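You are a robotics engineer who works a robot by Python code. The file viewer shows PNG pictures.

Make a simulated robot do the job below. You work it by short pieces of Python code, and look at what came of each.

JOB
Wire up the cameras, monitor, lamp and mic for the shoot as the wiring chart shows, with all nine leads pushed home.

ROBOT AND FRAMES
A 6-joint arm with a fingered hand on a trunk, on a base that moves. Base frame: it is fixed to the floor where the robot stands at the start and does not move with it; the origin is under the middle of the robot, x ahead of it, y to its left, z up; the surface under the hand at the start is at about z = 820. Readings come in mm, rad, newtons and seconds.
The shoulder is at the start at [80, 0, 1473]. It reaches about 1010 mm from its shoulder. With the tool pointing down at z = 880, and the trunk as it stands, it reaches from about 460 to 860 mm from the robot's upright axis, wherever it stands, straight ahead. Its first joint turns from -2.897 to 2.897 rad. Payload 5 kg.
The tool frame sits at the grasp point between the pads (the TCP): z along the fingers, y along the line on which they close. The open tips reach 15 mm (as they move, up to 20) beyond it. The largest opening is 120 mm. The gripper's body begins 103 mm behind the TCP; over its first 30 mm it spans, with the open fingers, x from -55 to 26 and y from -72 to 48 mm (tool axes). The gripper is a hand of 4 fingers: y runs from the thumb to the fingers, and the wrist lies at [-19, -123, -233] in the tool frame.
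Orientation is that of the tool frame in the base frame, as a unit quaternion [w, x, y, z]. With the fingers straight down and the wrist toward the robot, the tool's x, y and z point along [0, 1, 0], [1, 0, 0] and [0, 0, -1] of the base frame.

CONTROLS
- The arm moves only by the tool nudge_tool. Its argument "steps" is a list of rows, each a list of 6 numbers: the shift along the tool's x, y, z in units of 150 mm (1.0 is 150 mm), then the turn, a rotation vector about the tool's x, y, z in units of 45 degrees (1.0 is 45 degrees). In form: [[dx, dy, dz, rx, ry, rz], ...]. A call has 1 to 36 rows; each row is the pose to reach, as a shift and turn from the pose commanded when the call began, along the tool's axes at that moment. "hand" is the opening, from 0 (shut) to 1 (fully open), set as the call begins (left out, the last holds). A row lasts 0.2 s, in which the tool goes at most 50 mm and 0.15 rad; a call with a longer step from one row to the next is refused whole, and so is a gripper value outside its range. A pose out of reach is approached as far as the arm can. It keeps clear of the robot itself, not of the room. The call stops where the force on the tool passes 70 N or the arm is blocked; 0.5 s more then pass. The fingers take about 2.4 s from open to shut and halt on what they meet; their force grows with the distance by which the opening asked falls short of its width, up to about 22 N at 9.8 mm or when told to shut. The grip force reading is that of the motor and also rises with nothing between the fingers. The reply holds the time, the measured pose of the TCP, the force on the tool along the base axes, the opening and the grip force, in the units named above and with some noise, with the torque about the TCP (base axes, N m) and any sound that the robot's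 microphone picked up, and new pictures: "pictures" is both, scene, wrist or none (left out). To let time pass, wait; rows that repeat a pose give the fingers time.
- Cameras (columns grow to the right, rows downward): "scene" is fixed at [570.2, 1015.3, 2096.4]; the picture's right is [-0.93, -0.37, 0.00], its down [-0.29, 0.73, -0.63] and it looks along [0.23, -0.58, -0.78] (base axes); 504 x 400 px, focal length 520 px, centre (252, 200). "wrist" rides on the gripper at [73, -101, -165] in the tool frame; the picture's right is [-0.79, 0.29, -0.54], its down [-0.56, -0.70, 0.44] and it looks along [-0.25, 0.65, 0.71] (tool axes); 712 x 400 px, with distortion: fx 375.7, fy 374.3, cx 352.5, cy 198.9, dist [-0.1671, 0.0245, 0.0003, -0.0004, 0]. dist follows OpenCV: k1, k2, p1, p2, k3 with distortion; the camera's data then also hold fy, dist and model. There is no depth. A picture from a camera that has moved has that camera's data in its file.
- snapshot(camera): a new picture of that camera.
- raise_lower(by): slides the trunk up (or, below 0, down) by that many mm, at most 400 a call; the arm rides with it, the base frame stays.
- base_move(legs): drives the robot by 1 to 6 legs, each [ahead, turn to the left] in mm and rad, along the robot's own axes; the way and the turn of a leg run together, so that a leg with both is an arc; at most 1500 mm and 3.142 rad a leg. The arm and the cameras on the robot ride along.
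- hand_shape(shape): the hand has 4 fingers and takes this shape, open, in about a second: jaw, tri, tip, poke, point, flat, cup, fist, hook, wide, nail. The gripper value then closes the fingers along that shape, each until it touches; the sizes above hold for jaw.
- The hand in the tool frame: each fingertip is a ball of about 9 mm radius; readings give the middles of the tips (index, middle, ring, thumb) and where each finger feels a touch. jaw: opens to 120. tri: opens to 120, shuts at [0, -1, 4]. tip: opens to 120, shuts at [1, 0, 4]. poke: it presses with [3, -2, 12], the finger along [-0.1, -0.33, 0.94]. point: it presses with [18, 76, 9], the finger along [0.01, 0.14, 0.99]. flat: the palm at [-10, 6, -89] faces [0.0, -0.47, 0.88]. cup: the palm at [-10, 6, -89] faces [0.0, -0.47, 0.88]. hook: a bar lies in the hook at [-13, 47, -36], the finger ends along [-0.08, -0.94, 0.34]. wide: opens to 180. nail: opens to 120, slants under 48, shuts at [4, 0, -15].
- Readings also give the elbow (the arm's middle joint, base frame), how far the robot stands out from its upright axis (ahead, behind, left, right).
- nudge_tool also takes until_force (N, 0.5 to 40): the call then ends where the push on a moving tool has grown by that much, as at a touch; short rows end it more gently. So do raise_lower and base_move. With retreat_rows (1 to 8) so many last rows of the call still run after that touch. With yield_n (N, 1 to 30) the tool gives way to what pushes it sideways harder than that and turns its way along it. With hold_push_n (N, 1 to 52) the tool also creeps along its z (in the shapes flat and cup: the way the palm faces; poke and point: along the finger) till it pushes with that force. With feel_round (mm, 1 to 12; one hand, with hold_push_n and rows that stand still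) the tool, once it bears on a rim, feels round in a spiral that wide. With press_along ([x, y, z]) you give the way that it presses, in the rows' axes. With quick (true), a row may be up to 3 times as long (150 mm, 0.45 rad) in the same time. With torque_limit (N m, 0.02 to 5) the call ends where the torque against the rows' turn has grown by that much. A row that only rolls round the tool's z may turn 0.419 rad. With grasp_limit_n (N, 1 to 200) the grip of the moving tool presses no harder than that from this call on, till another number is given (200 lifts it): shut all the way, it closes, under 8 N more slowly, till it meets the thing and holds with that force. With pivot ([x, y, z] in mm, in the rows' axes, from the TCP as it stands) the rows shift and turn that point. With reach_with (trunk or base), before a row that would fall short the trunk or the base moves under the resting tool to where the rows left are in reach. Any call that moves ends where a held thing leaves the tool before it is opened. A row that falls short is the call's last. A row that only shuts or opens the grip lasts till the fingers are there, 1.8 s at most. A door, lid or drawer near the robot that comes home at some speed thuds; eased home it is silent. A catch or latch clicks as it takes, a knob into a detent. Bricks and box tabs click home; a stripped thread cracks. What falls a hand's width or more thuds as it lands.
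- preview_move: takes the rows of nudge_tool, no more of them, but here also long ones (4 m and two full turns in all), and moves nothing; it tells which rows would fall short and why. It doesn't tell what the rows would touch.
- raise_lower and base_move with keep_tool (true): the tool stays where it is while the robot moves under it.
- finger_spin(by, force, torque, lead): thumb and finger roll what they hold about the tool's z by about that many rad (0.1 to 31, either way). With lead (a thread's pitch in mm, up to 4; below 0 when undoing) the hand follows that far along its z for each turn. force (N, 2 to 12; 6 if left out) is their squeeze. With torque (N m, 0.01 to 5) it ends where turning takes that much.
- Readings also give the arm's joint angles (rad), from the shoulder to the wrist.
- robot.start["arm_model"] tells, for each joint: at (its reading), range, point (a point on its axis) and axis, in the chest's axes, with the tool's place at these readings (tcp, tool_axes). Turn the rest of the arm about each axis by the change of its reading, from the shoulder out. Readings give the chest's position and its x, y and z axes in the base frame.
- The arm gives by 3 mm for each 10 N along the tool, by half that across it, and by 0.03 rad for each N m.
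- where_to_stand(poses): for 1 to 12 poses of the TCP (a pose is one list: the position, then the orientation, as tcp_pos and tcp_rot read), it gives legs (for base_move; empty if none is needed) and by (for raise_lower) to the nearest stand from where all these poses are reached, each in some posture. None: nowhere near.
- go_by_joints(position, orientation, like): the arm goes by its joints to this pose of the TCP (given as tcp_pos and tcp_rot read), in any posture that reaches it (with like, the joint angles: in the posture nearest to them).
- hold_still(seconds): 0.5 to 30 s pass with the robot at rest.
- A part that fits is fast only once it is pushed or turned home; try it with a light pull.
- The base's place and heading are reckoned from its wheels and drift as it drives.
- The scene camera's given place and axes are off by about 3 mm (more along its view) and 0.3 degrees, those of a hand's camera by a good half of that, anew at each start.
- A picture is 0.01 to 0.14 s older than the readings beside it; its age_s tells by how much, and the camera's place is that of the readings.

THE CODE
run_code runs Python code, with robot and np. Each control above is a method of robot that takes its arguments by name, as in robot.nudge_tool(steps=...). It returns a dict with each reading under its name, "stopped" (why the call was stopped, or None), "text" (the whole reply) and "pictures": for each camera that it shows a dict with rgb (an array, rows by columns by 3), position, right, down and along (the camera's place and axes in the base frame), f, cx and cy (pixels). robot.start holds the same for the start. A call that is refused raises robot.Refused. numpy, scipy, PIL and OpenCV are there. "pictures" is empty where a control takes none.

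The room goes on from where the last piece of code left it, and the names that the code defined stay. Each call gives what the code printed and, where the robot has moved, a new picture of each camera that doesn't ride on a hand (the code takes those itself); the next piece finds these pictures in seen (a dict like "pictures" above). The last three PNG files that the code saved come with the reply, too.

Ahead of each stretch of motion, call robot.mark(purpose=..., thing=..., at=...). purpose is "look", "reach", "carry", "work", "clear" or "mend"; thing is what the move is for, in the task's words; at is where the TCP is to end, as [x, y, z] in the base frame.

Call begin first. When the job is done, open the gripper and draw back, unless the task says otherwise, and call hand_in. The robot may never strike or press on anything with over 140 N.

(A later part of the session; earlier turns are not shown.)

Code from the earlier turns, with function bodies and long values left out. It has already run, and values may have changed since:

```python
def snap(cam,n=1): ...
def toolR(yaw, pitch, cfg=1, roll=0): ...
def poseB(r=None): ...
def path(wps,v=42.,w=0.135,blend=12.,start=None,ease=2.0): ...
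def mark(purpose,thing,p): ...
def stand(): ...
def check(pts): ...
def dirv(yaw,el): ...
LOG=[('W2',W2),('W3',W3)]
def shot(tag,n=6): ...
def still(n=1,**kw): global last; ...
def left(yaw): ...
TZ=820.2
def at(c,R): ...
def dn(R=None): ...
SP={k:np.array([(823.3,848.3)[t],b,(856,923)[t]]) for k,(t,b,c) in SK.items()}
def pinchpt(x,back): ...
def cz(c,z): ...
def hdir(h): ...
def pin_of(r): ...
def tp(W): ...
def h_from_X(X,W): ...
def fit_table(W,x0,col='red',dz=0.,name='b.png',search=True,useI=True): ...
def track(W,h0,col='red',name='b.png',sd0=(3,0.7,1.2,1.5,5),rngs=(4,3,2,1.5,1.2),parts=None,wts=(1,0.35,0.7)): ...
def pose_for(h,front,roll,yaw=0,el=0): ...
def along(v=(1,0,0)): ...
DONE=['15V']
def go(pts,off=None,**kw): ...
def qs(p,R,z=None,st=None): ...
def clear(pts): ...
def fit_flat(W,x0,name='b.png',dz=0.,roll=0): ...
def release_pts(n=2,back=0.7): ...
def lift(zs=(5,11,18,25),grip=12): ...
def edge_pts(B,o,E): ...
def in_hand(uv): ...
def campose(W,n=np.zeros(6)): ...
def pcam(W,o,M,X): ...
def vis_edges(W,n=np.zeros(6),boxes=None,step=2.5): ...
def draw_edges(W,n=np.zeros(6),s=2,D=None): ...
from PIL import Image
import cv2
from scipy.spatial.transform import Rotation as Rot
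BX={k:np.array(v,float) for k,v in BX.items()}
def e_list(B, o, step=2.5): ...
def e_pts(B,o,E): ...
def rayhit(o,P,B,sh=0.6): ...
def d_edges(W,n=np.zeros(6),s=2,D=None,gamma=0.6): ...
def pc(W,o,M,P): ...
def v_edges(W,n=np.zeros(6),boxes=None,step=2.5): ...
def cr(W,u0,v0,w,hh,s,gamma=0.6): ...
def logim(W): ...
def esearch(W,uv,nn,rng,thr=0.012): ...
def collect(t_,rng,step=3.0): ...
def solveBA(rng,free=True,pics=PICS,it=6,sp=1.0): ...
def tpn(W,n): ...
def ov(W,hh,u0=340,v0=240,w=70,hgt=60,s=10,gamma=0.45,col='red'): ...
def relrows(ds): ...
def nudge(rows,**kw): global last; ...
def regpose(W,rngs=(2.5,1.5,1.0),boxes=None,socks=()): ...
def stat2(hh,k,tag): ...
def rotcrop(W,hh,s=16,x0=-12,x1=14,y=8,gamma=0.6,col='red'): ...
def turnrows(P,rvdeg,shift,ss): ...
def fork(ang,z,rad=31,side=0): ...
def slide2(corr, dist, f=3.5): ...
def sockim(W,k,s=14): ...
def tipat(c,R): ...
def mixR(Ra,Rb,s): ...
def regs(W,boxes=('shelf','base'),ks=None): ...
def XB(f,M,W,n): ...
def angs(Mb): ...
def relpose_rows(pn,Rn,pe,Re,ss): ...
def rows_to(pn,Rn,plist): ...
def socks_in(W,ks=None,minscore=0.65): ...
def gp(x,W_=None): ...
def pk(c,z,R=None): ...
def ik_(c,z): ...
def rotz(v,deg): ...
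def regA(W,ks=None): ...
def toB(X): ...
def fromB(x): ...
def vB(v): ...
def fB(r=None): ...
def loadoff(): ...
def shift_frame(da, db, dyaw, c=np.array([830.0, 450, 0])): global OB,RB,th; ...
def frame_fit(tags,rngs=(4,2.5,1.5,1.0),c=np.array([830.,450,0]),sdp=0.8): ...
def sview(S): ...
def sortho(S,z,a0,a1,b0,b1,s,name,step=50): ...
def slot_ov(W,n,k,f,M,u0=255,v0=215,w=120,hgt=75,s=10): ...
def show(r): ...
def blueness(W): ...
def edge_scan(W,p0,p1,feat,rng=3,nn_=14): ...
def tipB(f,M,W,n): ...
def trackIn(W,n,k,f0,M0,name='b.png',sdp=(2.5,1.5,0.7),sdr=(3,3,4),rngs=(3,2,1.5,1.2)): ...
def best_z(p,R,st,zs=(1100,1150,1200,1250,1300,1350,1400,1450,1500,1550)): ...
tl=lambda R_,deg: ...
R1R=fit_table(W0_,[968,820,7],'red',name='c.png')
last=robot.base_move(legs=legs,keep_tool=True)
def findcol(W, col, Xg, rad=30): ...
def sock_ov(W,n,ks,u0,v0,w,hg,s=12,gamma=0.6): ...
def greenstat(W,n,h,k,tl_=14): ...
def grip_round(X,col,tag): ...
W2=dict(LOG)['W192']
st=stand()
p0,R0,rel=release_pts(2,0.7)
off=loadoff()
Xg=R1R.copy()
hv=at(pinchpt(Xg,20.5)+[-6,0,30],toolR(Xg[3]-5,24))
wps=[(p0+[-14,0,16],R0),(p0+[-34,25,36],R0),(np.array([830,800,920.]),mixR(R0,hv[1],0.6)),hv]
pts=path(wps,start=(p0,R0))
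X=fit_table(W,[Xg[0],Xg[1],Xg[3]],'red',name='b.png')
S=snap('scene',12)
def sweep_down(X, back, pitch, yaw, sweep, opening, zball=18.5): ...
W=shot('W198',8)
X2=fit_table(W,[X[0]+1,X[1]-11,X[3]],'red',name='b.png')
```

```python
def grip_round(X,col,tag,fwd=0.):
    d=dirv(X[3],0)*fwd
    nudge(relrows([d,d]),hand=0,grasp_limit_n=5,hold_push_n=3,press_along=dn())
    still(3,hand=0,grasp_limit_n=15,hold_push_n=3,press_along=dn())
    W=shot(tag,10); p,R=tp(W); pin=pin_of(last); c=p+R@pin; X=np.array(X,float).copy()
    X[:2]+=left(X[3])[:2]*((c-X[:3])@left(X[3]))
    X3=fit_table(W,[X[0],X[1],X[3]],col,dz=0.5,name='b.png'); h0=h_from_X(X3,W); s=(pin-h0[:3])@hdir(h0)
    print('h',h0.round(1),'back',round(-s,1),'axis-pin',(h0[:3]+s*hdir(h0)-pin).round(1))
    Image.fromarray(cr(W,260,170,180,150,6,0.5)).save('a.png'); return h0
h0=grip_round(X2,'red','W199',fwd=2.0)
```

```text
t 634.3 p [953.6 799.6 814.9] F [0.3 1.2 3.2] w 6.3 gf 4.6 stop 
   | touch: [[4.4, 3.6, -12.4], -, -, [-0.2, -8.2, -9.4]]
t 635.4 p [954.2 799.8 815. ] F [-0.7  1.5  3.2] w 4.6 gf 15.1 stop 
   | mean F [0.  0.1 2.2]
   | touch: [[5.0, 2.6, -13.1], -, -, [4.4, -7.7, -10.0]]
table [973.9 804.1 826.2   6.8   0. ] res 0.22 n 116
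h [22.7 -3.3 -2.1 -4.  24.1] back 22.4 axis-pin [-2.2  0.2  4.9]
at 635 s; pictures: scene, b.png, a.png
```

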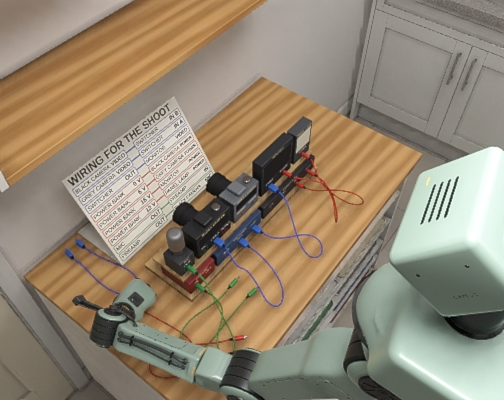

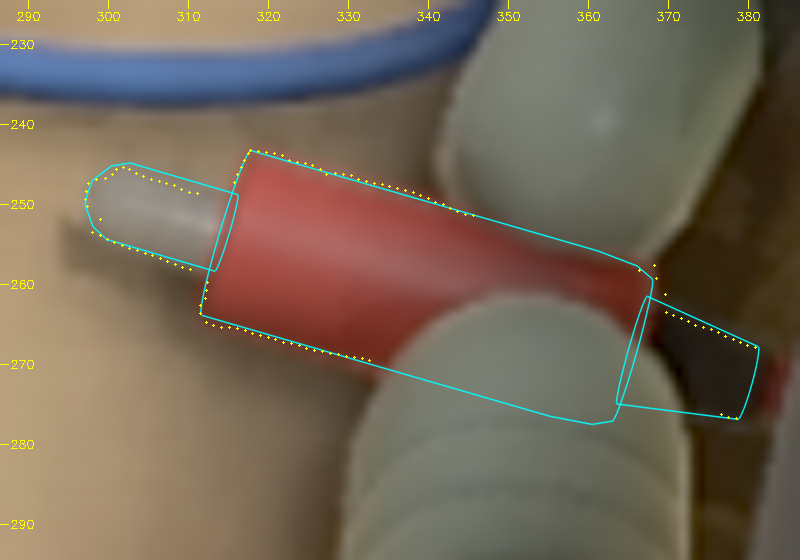

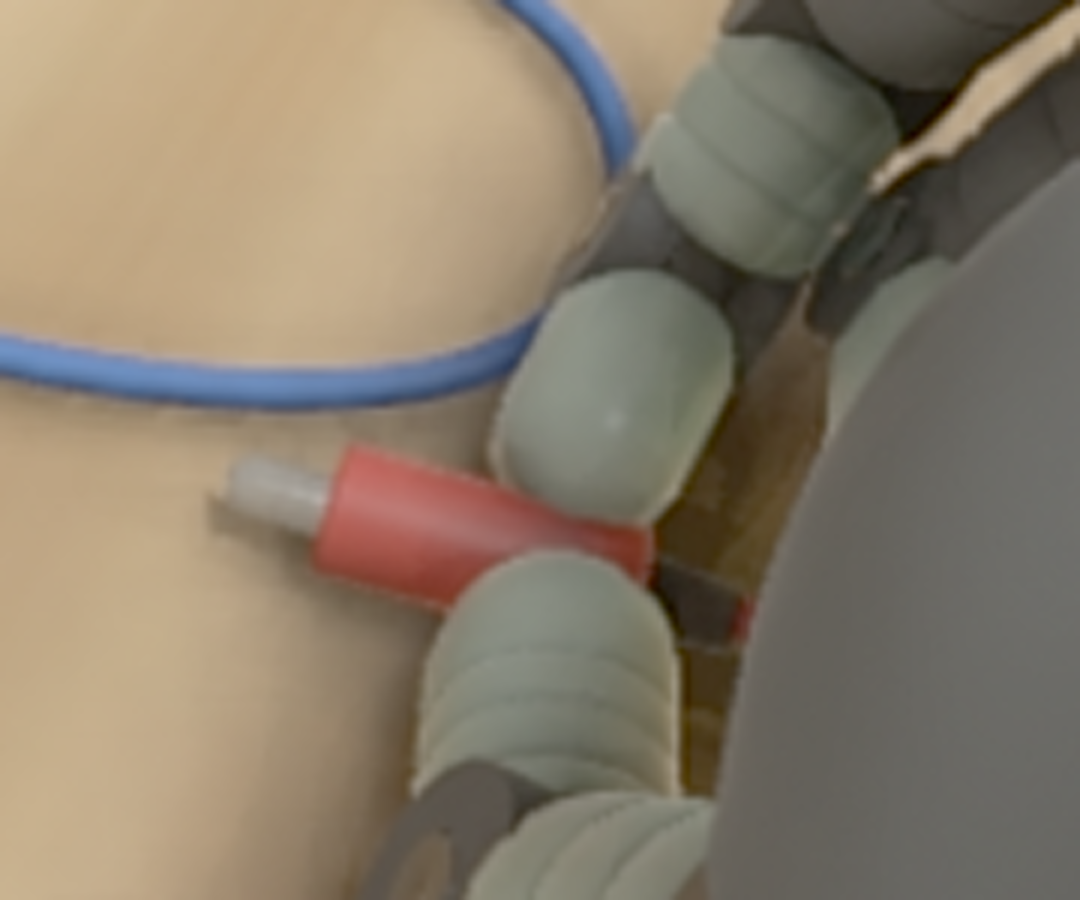

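```python
k='GC_PWR'; p,R=poseB()
pe,Re=pose_for(h0,SP[k]+[-24,0,1],0)
wps=[(p+[-8,0,55],R),(np.array([850,790,945.]),R),(np.array([795,720,975.]),mixR(R,Re,0.5)),(np.array([785,560,975.]),Re),(pe+[-14,18,40],Re),(pe+[-12,0,6],Re),(pe,Re)]
pts=lift()+path(wps,start=lift()[-1],v=36); q=check(pts); clear(pts); print(q[-1].round(2))
mark('carry','red lead plug to GREY CAMERA POWER',pose_for(h0,SP[k],0)[0])
go(pts)
W=shot('W200',10); Image.fromarray(W['rgb']).save('a.png')
n=regA(W); h=track(W,h0,'red',sd0=(3,0.7,1.5,0.5,5)); t_=greenstat(W,n,h,k,9.5)
S=snap('scene',12); sortho(S,TZ+4,560,1050,340,940,1.7,'c.png')
```

```text
n 22 qmin [-0.29  0.11  1.11 -0.75 -1.83  1.23] qmax [ 0.49  0.46  2.09 -0.44 -1.36  2.01] nan 0 maxstep 0.15
clearance cam, wrist, body [ 90. 140.  54.] at rows [21 21  7]
[ 0.49  0.21  1.76 -0.45 -1.36  1.26]
t 640.3 p [806.  431.2 910.6] F [ 0.9  0.4 -0.1] w 2.4 gf 6.8 stop 
   | touch: [[3.7, 3.2, -10.7], -, -, [3.4, -7.3, -11.0]]
reg [-0.3  2.1 -0.3 -3.2  3.8  1.2] sd [0.05 0.13 0.1 ] 0.23 361 []
held [24.4 -4.9 -6.4 -3.9 12.9] res 0.12 | back 22.2 axis-pin [-1.1 -1.5  4.2] | bench [826.1 434.7 926.3   0.1  10.8]
front [-23.03   1.37   2.17] tip [-13.69   1.41   3.91] [ 0.2 10.6]
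at 641 s; pictures: scene, a.png, b.png, c.png
```

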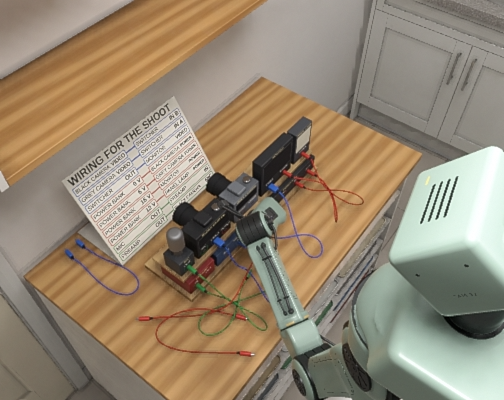

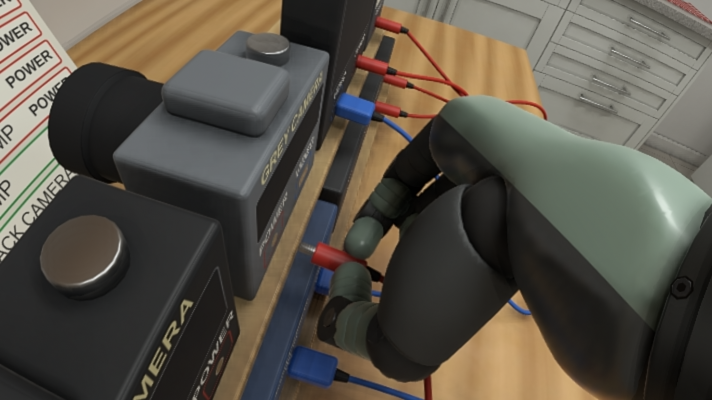

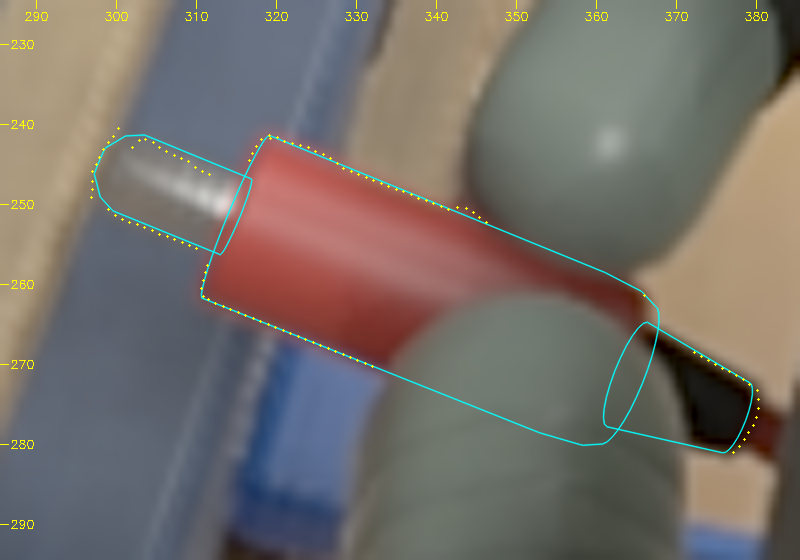

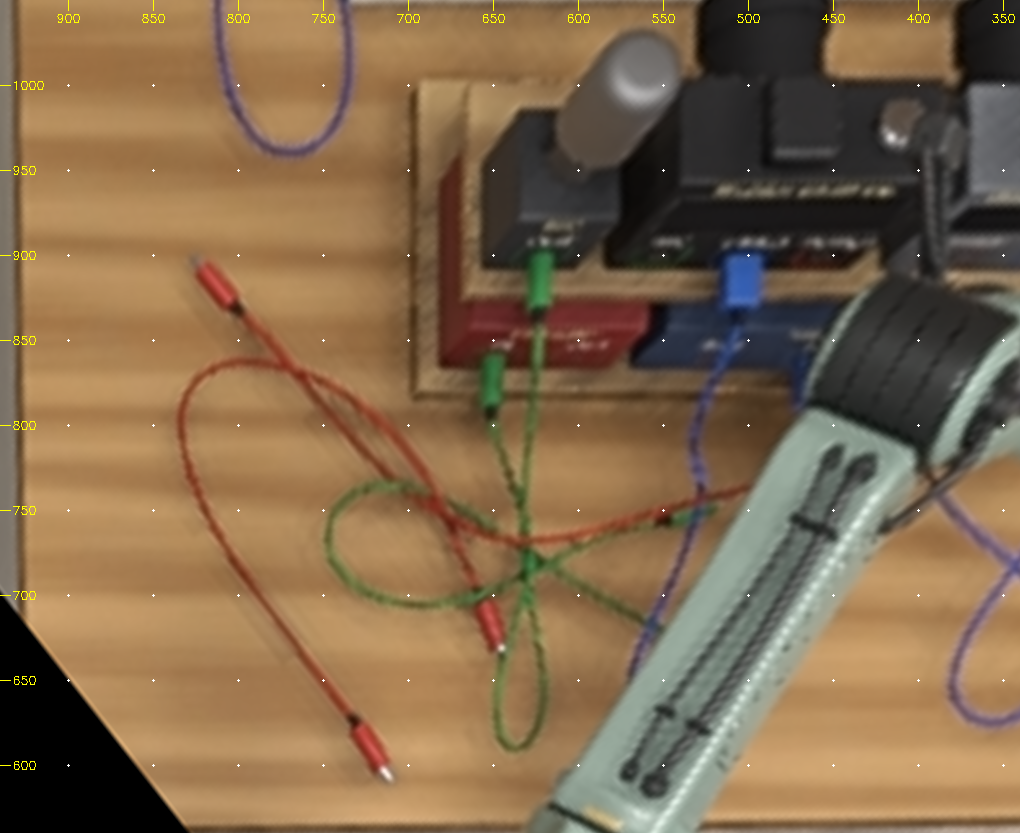

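```python
p,R=tpn(W,n)
pe,Re=pose_for(h,SP[k]+[-13.5,0,-0.3],0,el=2.0)
print((pe-p).round(1),Rot.from_matrix(Re@R.T).as_rotvec(degrees=True).round(1)); clear([(pe+[14,0,0],Re)])
rows=relpose_rows(p,R,pe-[3,0,0],Re,[0.35,0.7,1.0])+relpose_rows(p,R,pe,Re,[1.0])
nudge(rows,hand=0,grasp_limit_n=15,until_force=4)
W=shot('W201',10); n=regA(W); h2=track(W,h,'red',sd0=(3,0.7,1.5,0.7,5)); t_=greenstat(W,n,h2,k,9.5)
h3=track(W,h0,'red',sd0=(3,0.5,1.5,3,6),name='c.png'); t_=greenstat(W,n,h3,k,9.5)
Image.fromarray(sock_ov(W,n,[k],270,215,80,60,13)).save('a.png'); print(last['fingertips'])
```

```text
[ 7.4 -1.1  0.6] [ 1.   8.6 -0.1]
clearance cam, wrist, body [ 79. 110.  25.] at rows [0 0 0]
t 642.4 p [812.  433.  913.4] F [ 0.8 -0.1 -0.7] w 3.7 gf 6.7 stop 
   | touch: [[3.7, 3.2, -9.9], -, -, [2.7, -7.9, -12.5]]
reg [-0.4  1.3 -0.3 -2.5  0.3  1.6] sd [0.03 0.23 0.22] 0.5 480 []
held [24.5 -5.3 -6.8 -3.9 11.7] res 0.09 | back 21.9 axis-pin [-1.  -1.9  4.3] | bench [834.2 436.6 926.4  -0.2   3.4]
front [-14.95   2.47   2.3 ] tip [-5.47  2.46  2.87] [-0.1  3.4]
held [23.4 -2.6 -2.7  1.9 20.8] res 0.09 | back 22.6 axis-pin [-1.8 -1.4  4.8] | bench [834.1 433.9 922.1  -5.9  -5.7]
front [-15.11  -0.2   -1.94] tip [-5.71 -1.16 -2.88] [-5.8 -5.7]
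[[4.6, 8.6, -14.4], [-10.8, -2.5, -68.8], [-33.9, -4.7, -76.7], [3.6, -14.1, -16.6]]
at 643 s; pictures: scene, b.png, c.png, a.png
```

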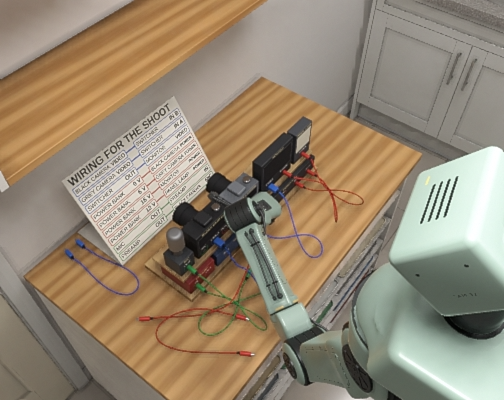

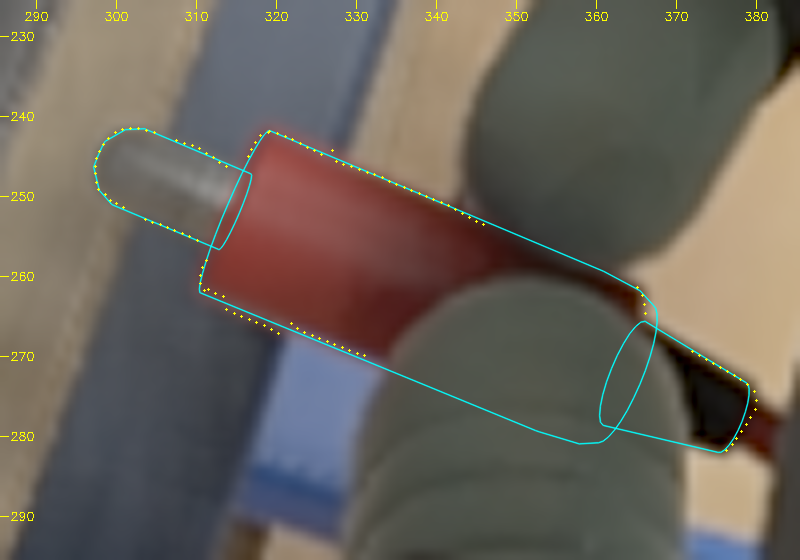

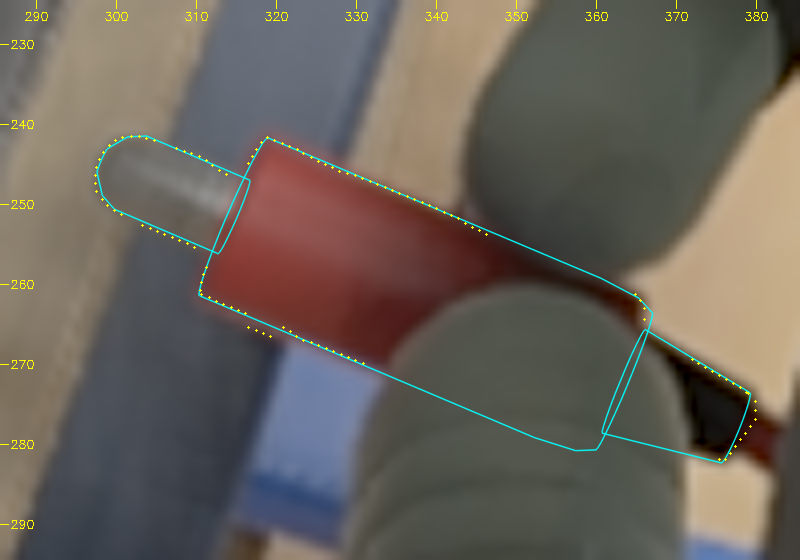

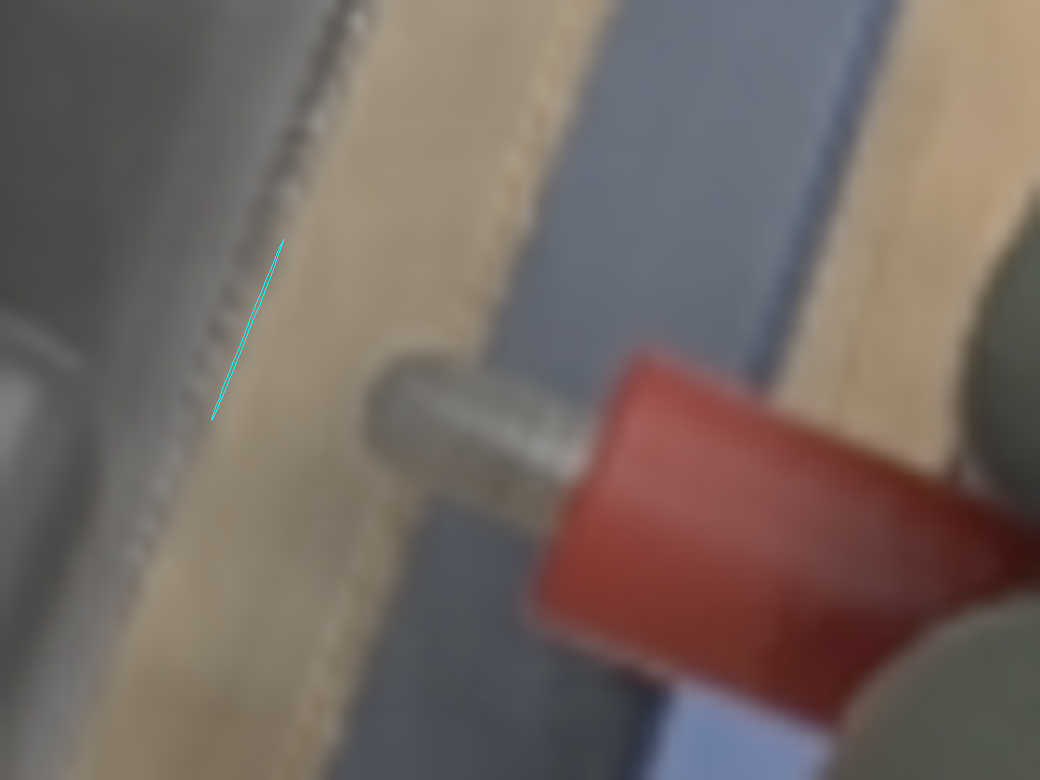

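```python
mark('work','red lead plug into GREY CAMERA POWER',poseB()[0]+[15,-0.8,-0.3])
nudge(relrows([[2,-0.8,-0.3],[5,-0.8,-0.3],[8,-0.8,-0.3],[10.5,-0.8,-0.3]]),until_force=3.5)
W=shot('W202',10); n=regA(W); t_=greenstat(W,n,h2,k,9.5)
Image.fromarray(np.hstack([sock_ov(W,n,[k],280,215,70,60,9),ov(W,h2,280,215,110,60,9,0.6,'red')])).save('a.png')
```

```text
t 645.1 p [819.5 431.1 913.6] F [-2.1  0.5 -0.4] w 2.5 gf 11.3 stop stopped in row 4: the force on the
   | touch: [[3.2, 3.3, -7.7], -, -, [0.4, -7.7, -8.7]]
reg [-0.7  2.2 -0.3 -2.4 -4.1  0.6] sd [0.05 0.21 0.16] 0.7 308 []
front [-7.97  1.46  2.66] tip [1.51 1.43 3.27] [-0.2  3.7]
at 645 s; pictures: scene, a.png
```

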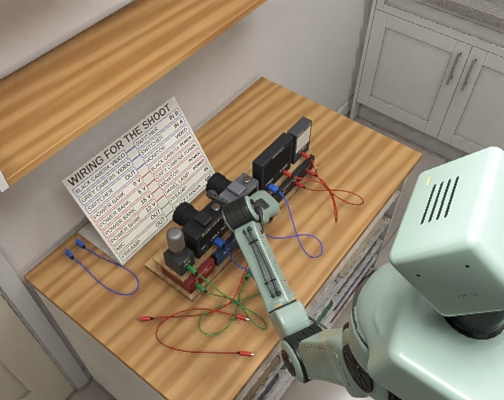

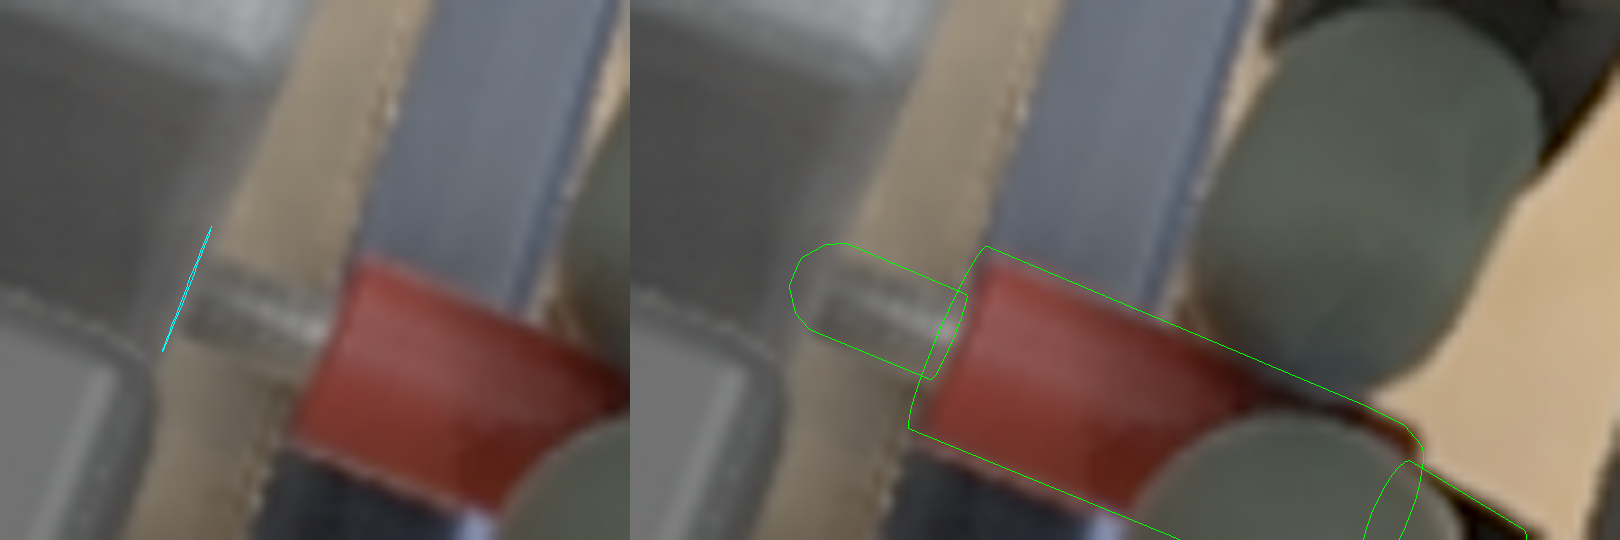

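```python
still(4,hold_push_n=4,press_along=along())
W=shot('W203',10); n=regA(W); t_=greenstat(W,n,h2,k,9.5); print(last['ft_torque'],last['fingertips'])
Image.fromarray(np.hstack([sock_ov(W,n,[k],280,215,70,60,9),ov(W,h2,280,215,110,60,9,0.6,'red')])).save('a.png')
```

```text
t 646.0 p [819.4 432.4 913.6] F [-2.1  1.   0.6] w 2.1 gf 14.9 stop 
   | mean F [-2.6  0.4  0.3]
   | touch: [[0.7, 3.5, -7.8], -, -, [-0.9, -8.1, -7.8]]
reg [ 0.   1.2  0.1 -2.3 -4.   2. ] sd [0.05 0.19 0.16] 0.7 321 []
front [-7.27  1.8   2.97] tip [2.21 1.77 3.59] [-0.1  3.7]
[0.01, -0.03, -0.04] [[4.8, 9.0, -13.3], [-10.8, -2.5, -68.8], [-33.9, -4.7, -76.7], [2.6, -14.3, -17.2]]
at 646 s; pictures: scene, a.png
```

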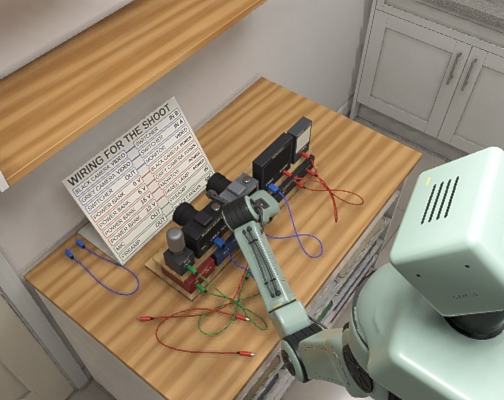

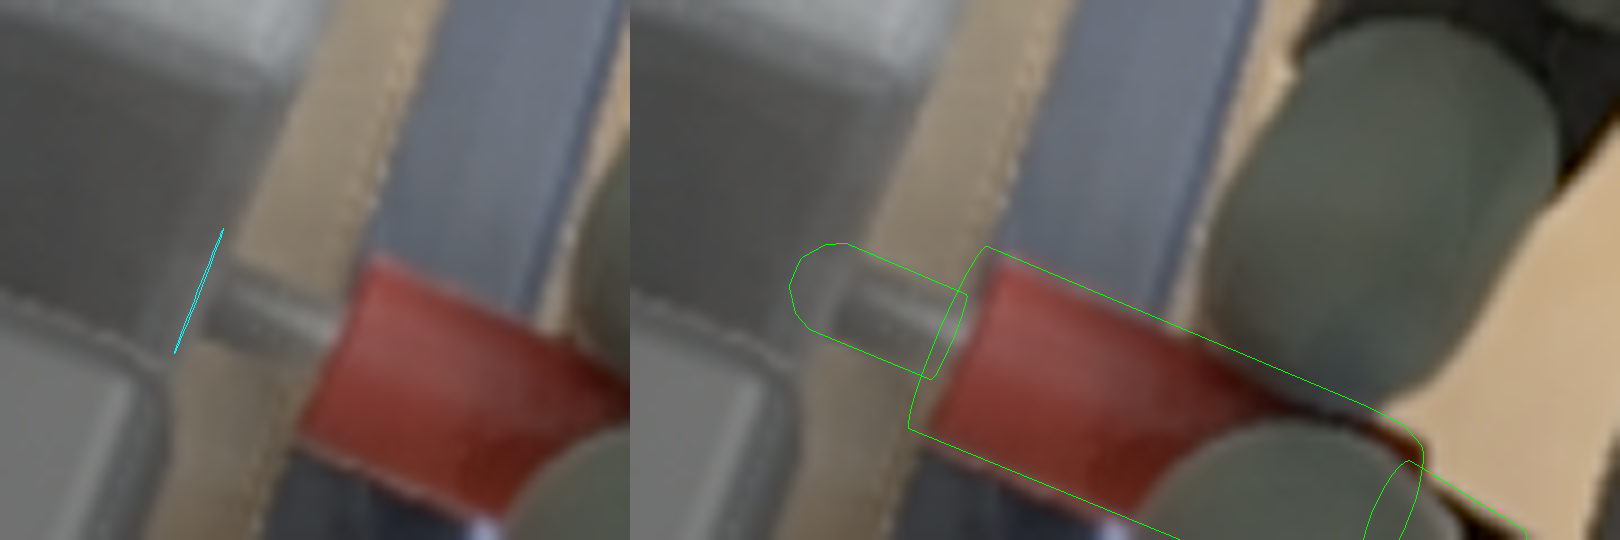

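```python
nudge(relrows([[0.7,0,0],[1.5,0,0],[1.5,0,0],[1.5,0,0]]),hold_push_n=9,press_along=along())
W=shot('W204',10); n=regA(W); t_=greenstat(W,n,h2,k,9.5); print(last['ft_torque'],last['fingertips'])
Image.fromarray(np.hstack([sock_ov(W,n,[k],280,215,70,60,9),ov(W,h2,280,215,110,60,9,0.6,'red')])).save('a.png')
```

```text
t 647.0 p [820.9 430.6 913.4] F [-7.6 -0.6  0.8] w 2.5 gf 15.1 stop 
   | mean F [-7.1 -0.5  0.4]
   | touch: [[1.3, 3.0, -9.3], -, -, [-0.8, -7.8, -8.9]]
reg [-0.1  1.4 -0.5 -6.9 -3.6  2. ] sd [0.05 0.21 0.15] 0.68 298 []
front [-5.95  0.24  2.18] tip [3.53 0.2  2.8 ] [-0.2  3.7]
[-0.02, -0.06, -0.01] [[4.8, 9.0, -13.3], [-10.8, -2.5, -68.8], [-33.9, -4.7, -76.7], [2.6, -14.3, -17.2]]
at 647 s; pictures: scene, a.png
```

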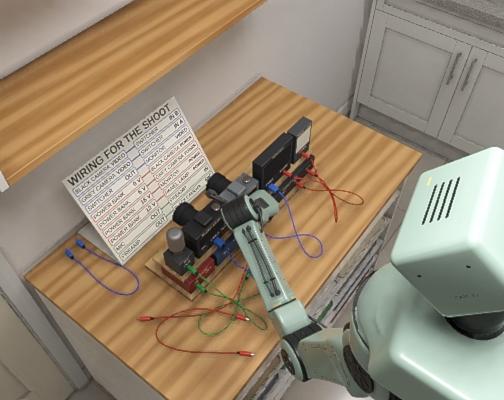

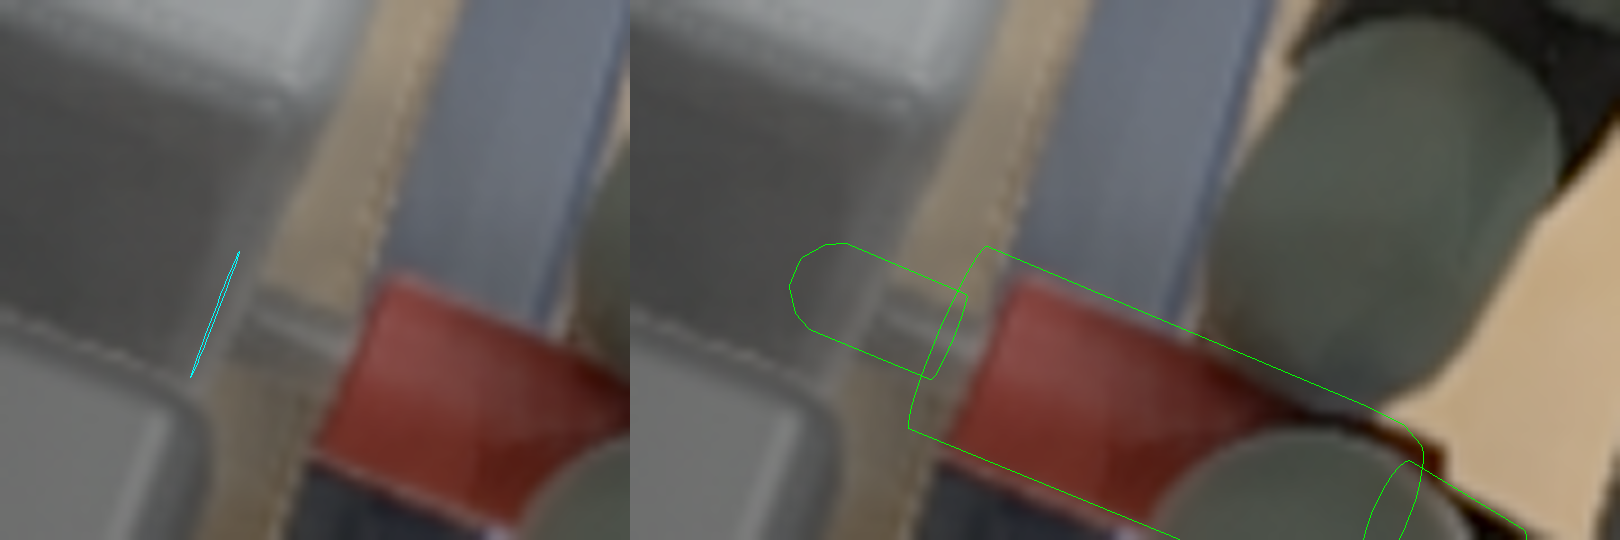

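```python
p,R=tpn(W,n); print((p+R@pin_of(last)-SP[k]).round(1))
u=np.array([0,0.55,0.83])
nudge(relrows([[-1.2,0,0]+0*u,[-1.2,0,0]+0.7*u,[-1.2,0,0]+1.4*u,[-1.2,0,0]+2.1*u,[-1.2,0,0]+2.7*u,[-1.2,0,0]+2.7*u]),hold_push_n=3.5,press_along=along())
W=shot('W205',10); n=regA(W); t_=greenstat(W,n,h2,k,9.5); print(last['ft_torque'],last['fingertips'])
p,R=tpn(W,n); print((p+R@pin_of(last)-SP[k]).round(1))
Image.fromarray(np.hstack([sock_ov(W,n,[k],280,215,70,60,9),ov(W,h2,280,215,110,60,9,0.6,'red')])).save('a.png')
```

```text
[-28.4  -1.6   4.8]
t 648.9 p [820.9 431.8 914.8] F [-3.2 -0.3  0.8] w 2.1 gf 15.2 stop 
   | touch: [[2.1, 3.3, -8.1], -, -, [0.1, -7.8, -8.1]]
reg [-0.2  0.6 -0.5 -3.8 -2.7  0.7] sd [0.05 0.18 0.14] 0.63 304 []
front [-5.9   0.58  3.56] tip [3.58 0.55 4.16] [-0.2  3.6]
[0.0, -0.02, -0.02] [[4.8, 9.0, -13.3], [-10.8, -2.5, -68.8], [-33.9, -4.7, -76.7], [3.8, -13.7, -16.7]]
[-27.8  -1.7   6.1]
at 649 s; pictures: scene, a.png
```

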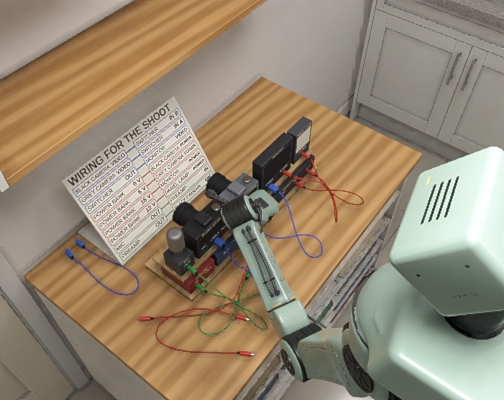

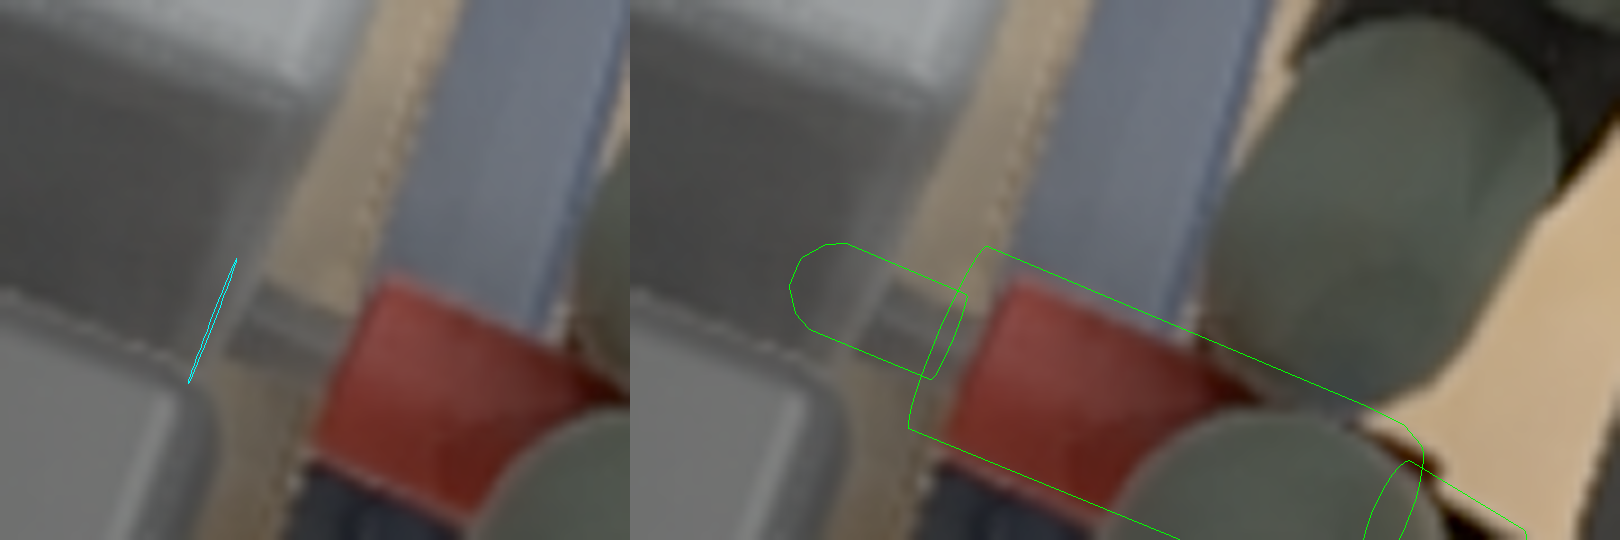

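```python
Wq=dict(LOG)['W200']; nq=regA(Wq)
Image.fromarray(np.hstack([sock_ov(Wq,nq,[k],250,200,60,80,10),cr(Wq,250,200,60,80,10)])).save('a.png')
Image.fromarray(d_edges(W,n)).save('b.png')
print({k_:np.round(BX[k_],1).tolist() for k_ in ('gcam','bcam','shelf','sw','base')})
```

```text
reg [-0.3  2.1 -0.3 -3.2  3.8  1.2] sd [0.05 0.13 0.1 ] 0.23 361 []
{'gcam': [849.1, 907.8, 355.8, 465.1, 905.1, 993.0, 1.9], 'bcam': [849.2, 910.0, 480.9, 616.7, 905.2, 998.6, 2.3], 'shelf': [839.7, 947.6, 87.4, 688.9, 893.0, 904.5, 1.8], 'sw': [824.0, 925.5, 373.5, 573.8, 837.8, 892.7, 2.9], 'base': [814.0, 963.8, 83.0, 693.7, 820.2, 837.9, 2.3]}
at 649 s; pictures: a.png, b.png
```

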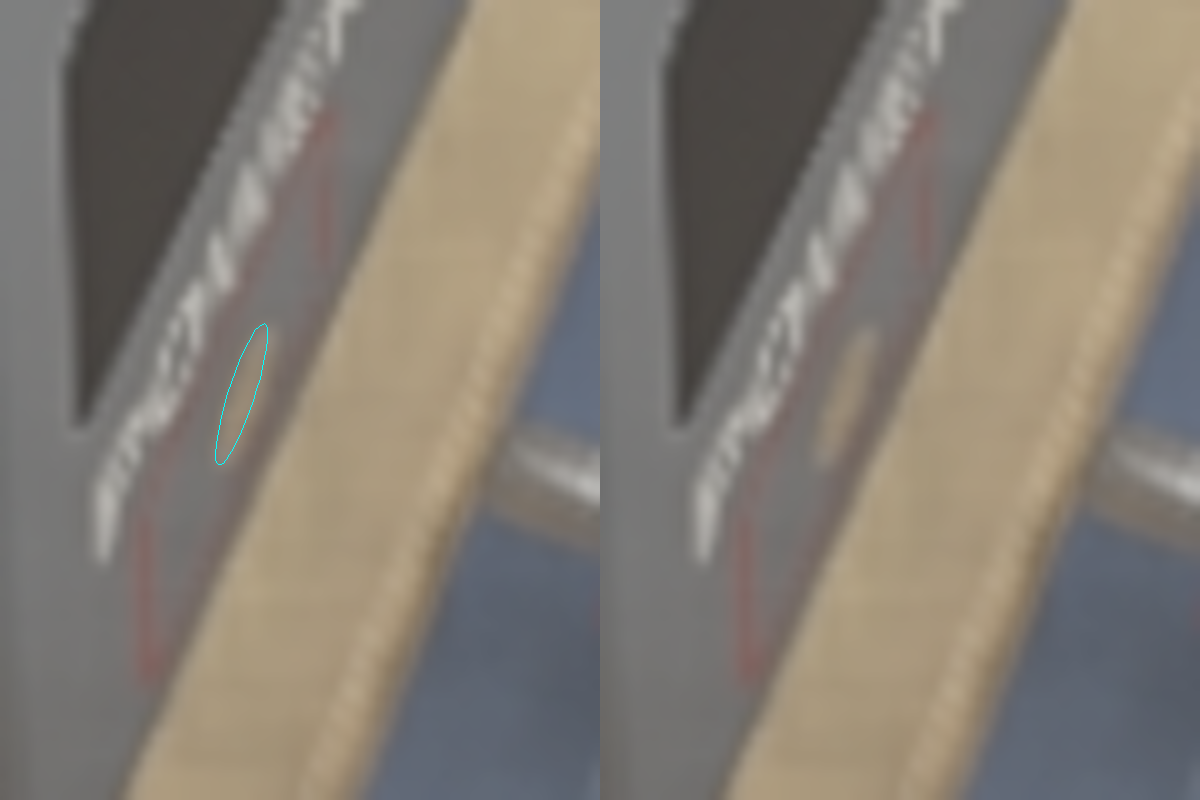

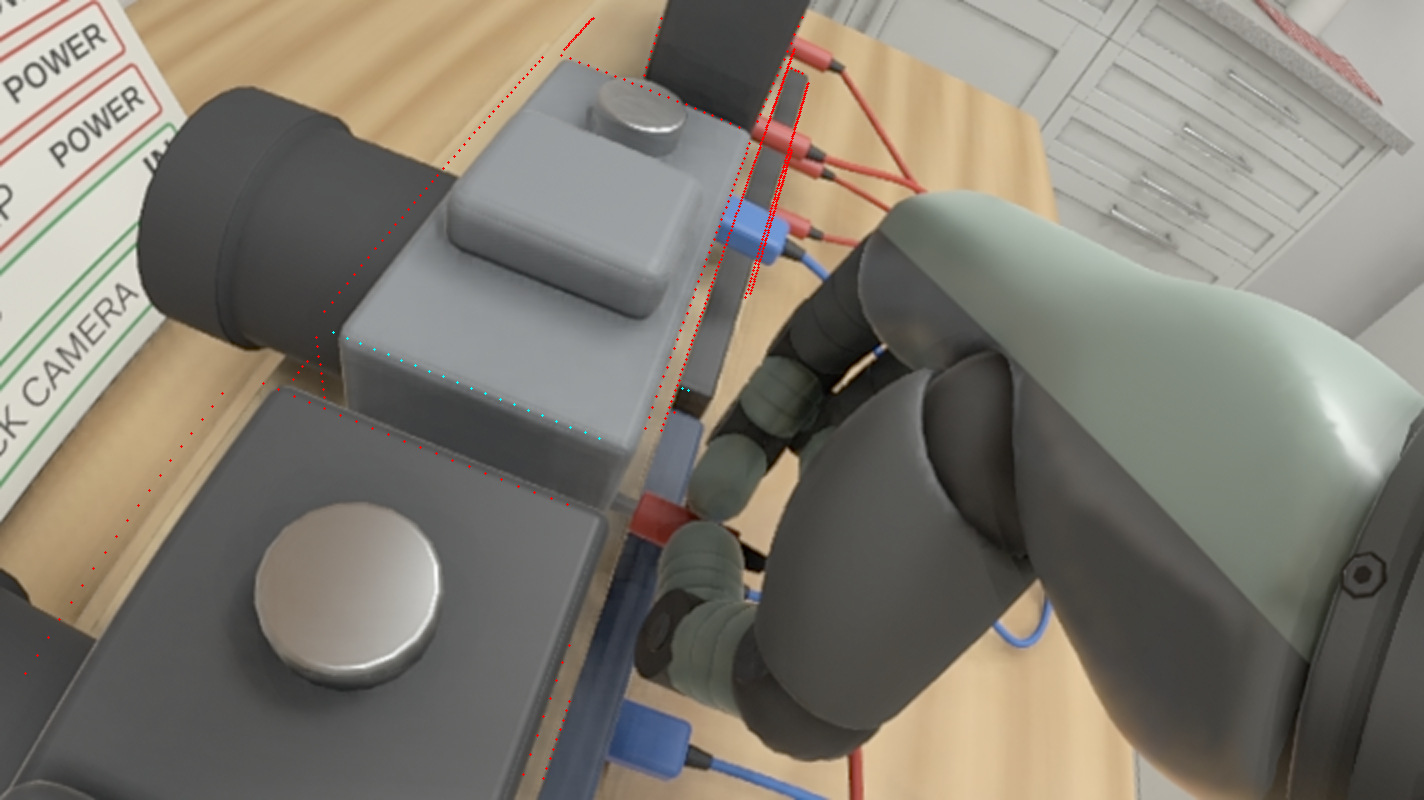

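```python
nudge(relrows([[1.5,0.6,0],[3,1.0,0],[3.5,1.0,0],[3.5,1.0,0]]),hand=0,grasp_limit_n=20,hold_push_n=14,press_along=along())
W=shot('W206',10); n=regA(W); t_=greenstat(W,n,h2,k,9.5); print(last['ft_torque'],last['fingertips'])
p,R=tpn(W,n); print((p+R@pin_of(last)-SP[k]).round(1))
Image.fromarray(np.hstack([sock_ov(W,n,[k],290,215,70,60,9),ov(W,h2,290,215,110,60,9,0.6,'red')])).save('a.png')
```

```text
t 650.2 p [827.9 434.1 915.7] F [ 0.1  0.3 -0.7] w 0.1 gf 20.4 stop stopped in row 4: the held thing l
reg [ 0.7  1.6  0.4 -4.8  0.6  0.6] sd [0.11 0.16 0.16] 0.23 164 []
front [1.96 3.87 5.25] tip [11.44  3.86  5.81] [-0.   3.4]
[0.01, -0.01, -0.02] [[6.4, 3.6, -14.3], [-10.8, -2.5, -68.8], [-33.9, -4.7, -76.7], [2.5, -7.4, -17.7]]
[-20.    1.2   8.9]
at 650 s; pictures: scene, a.png
```

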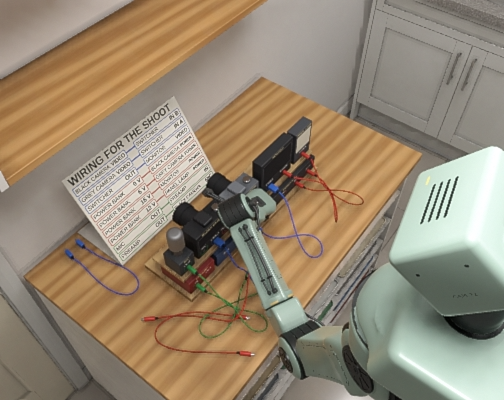

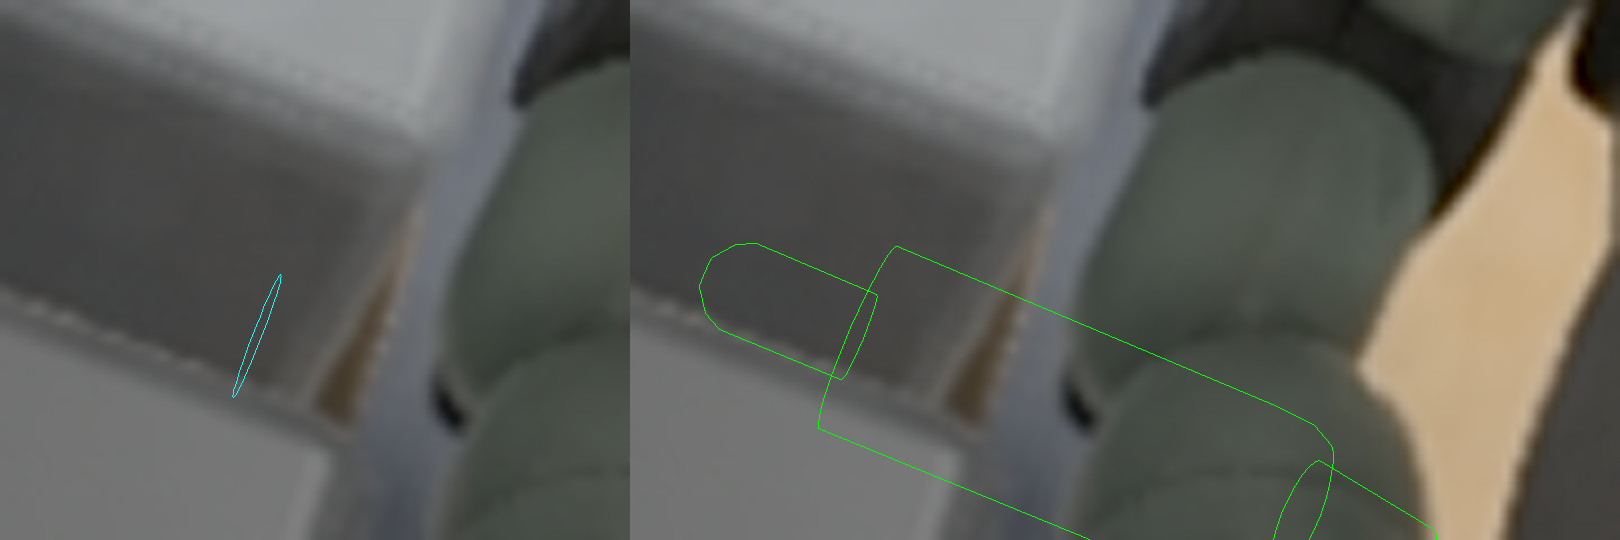

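```python
print(last['text'][:700])
Image.fromarray(cv2.resize(W['rgb'],None,fx=1.6,fy=1.6,interpolation=cv2.INTER_CUBIC)).save('a.png')
S=snap('scene',12); sortho(S,TZ+4,560,1000,240,940,1.7,'c.png')
```

```text
clock: 650.2
tcp_pos: [930.6, 186.8, 915.7]
tcp_rot: [0.019, 0.976, -0.175, 0.13]
contact_force: [0.2, 0.3, -0.7]
ft_torque: [0.01, -0.01, -0.02]
width: 0.1
finger_force: 20.4
shape: nail
fingertips: [[6.4, 3.6, -14.3], [-10.8, -2.5, -68.8], [-33.9, -4.7, -76.7], [2.5, -7.4, -17.7]]
joint angles: [0.445, 0.342, 0.0, 1.627, -0.506, -1.497, 1.216]
elbow: [650.3, 545.2, 1043.4]
joints allow a turn about the tool's z of: [1.047, -4.014]
trunk travel left (down, up): [-690.0, 150.0]
robot x, y, heading: [442.8, 673.9, -0.27]
stands out: [654.0, 296.0, 338.0, 402.0]
chest position: [442.4, 676.0, 1412.2]
chest axes: [[0.9643, -0.2649, 0.0], [0.2649, 0.9643, 0.0001], [0.0, -0.0001, 1.0]]
stopped in
at 650 s; pictures: a.png, c.png
```

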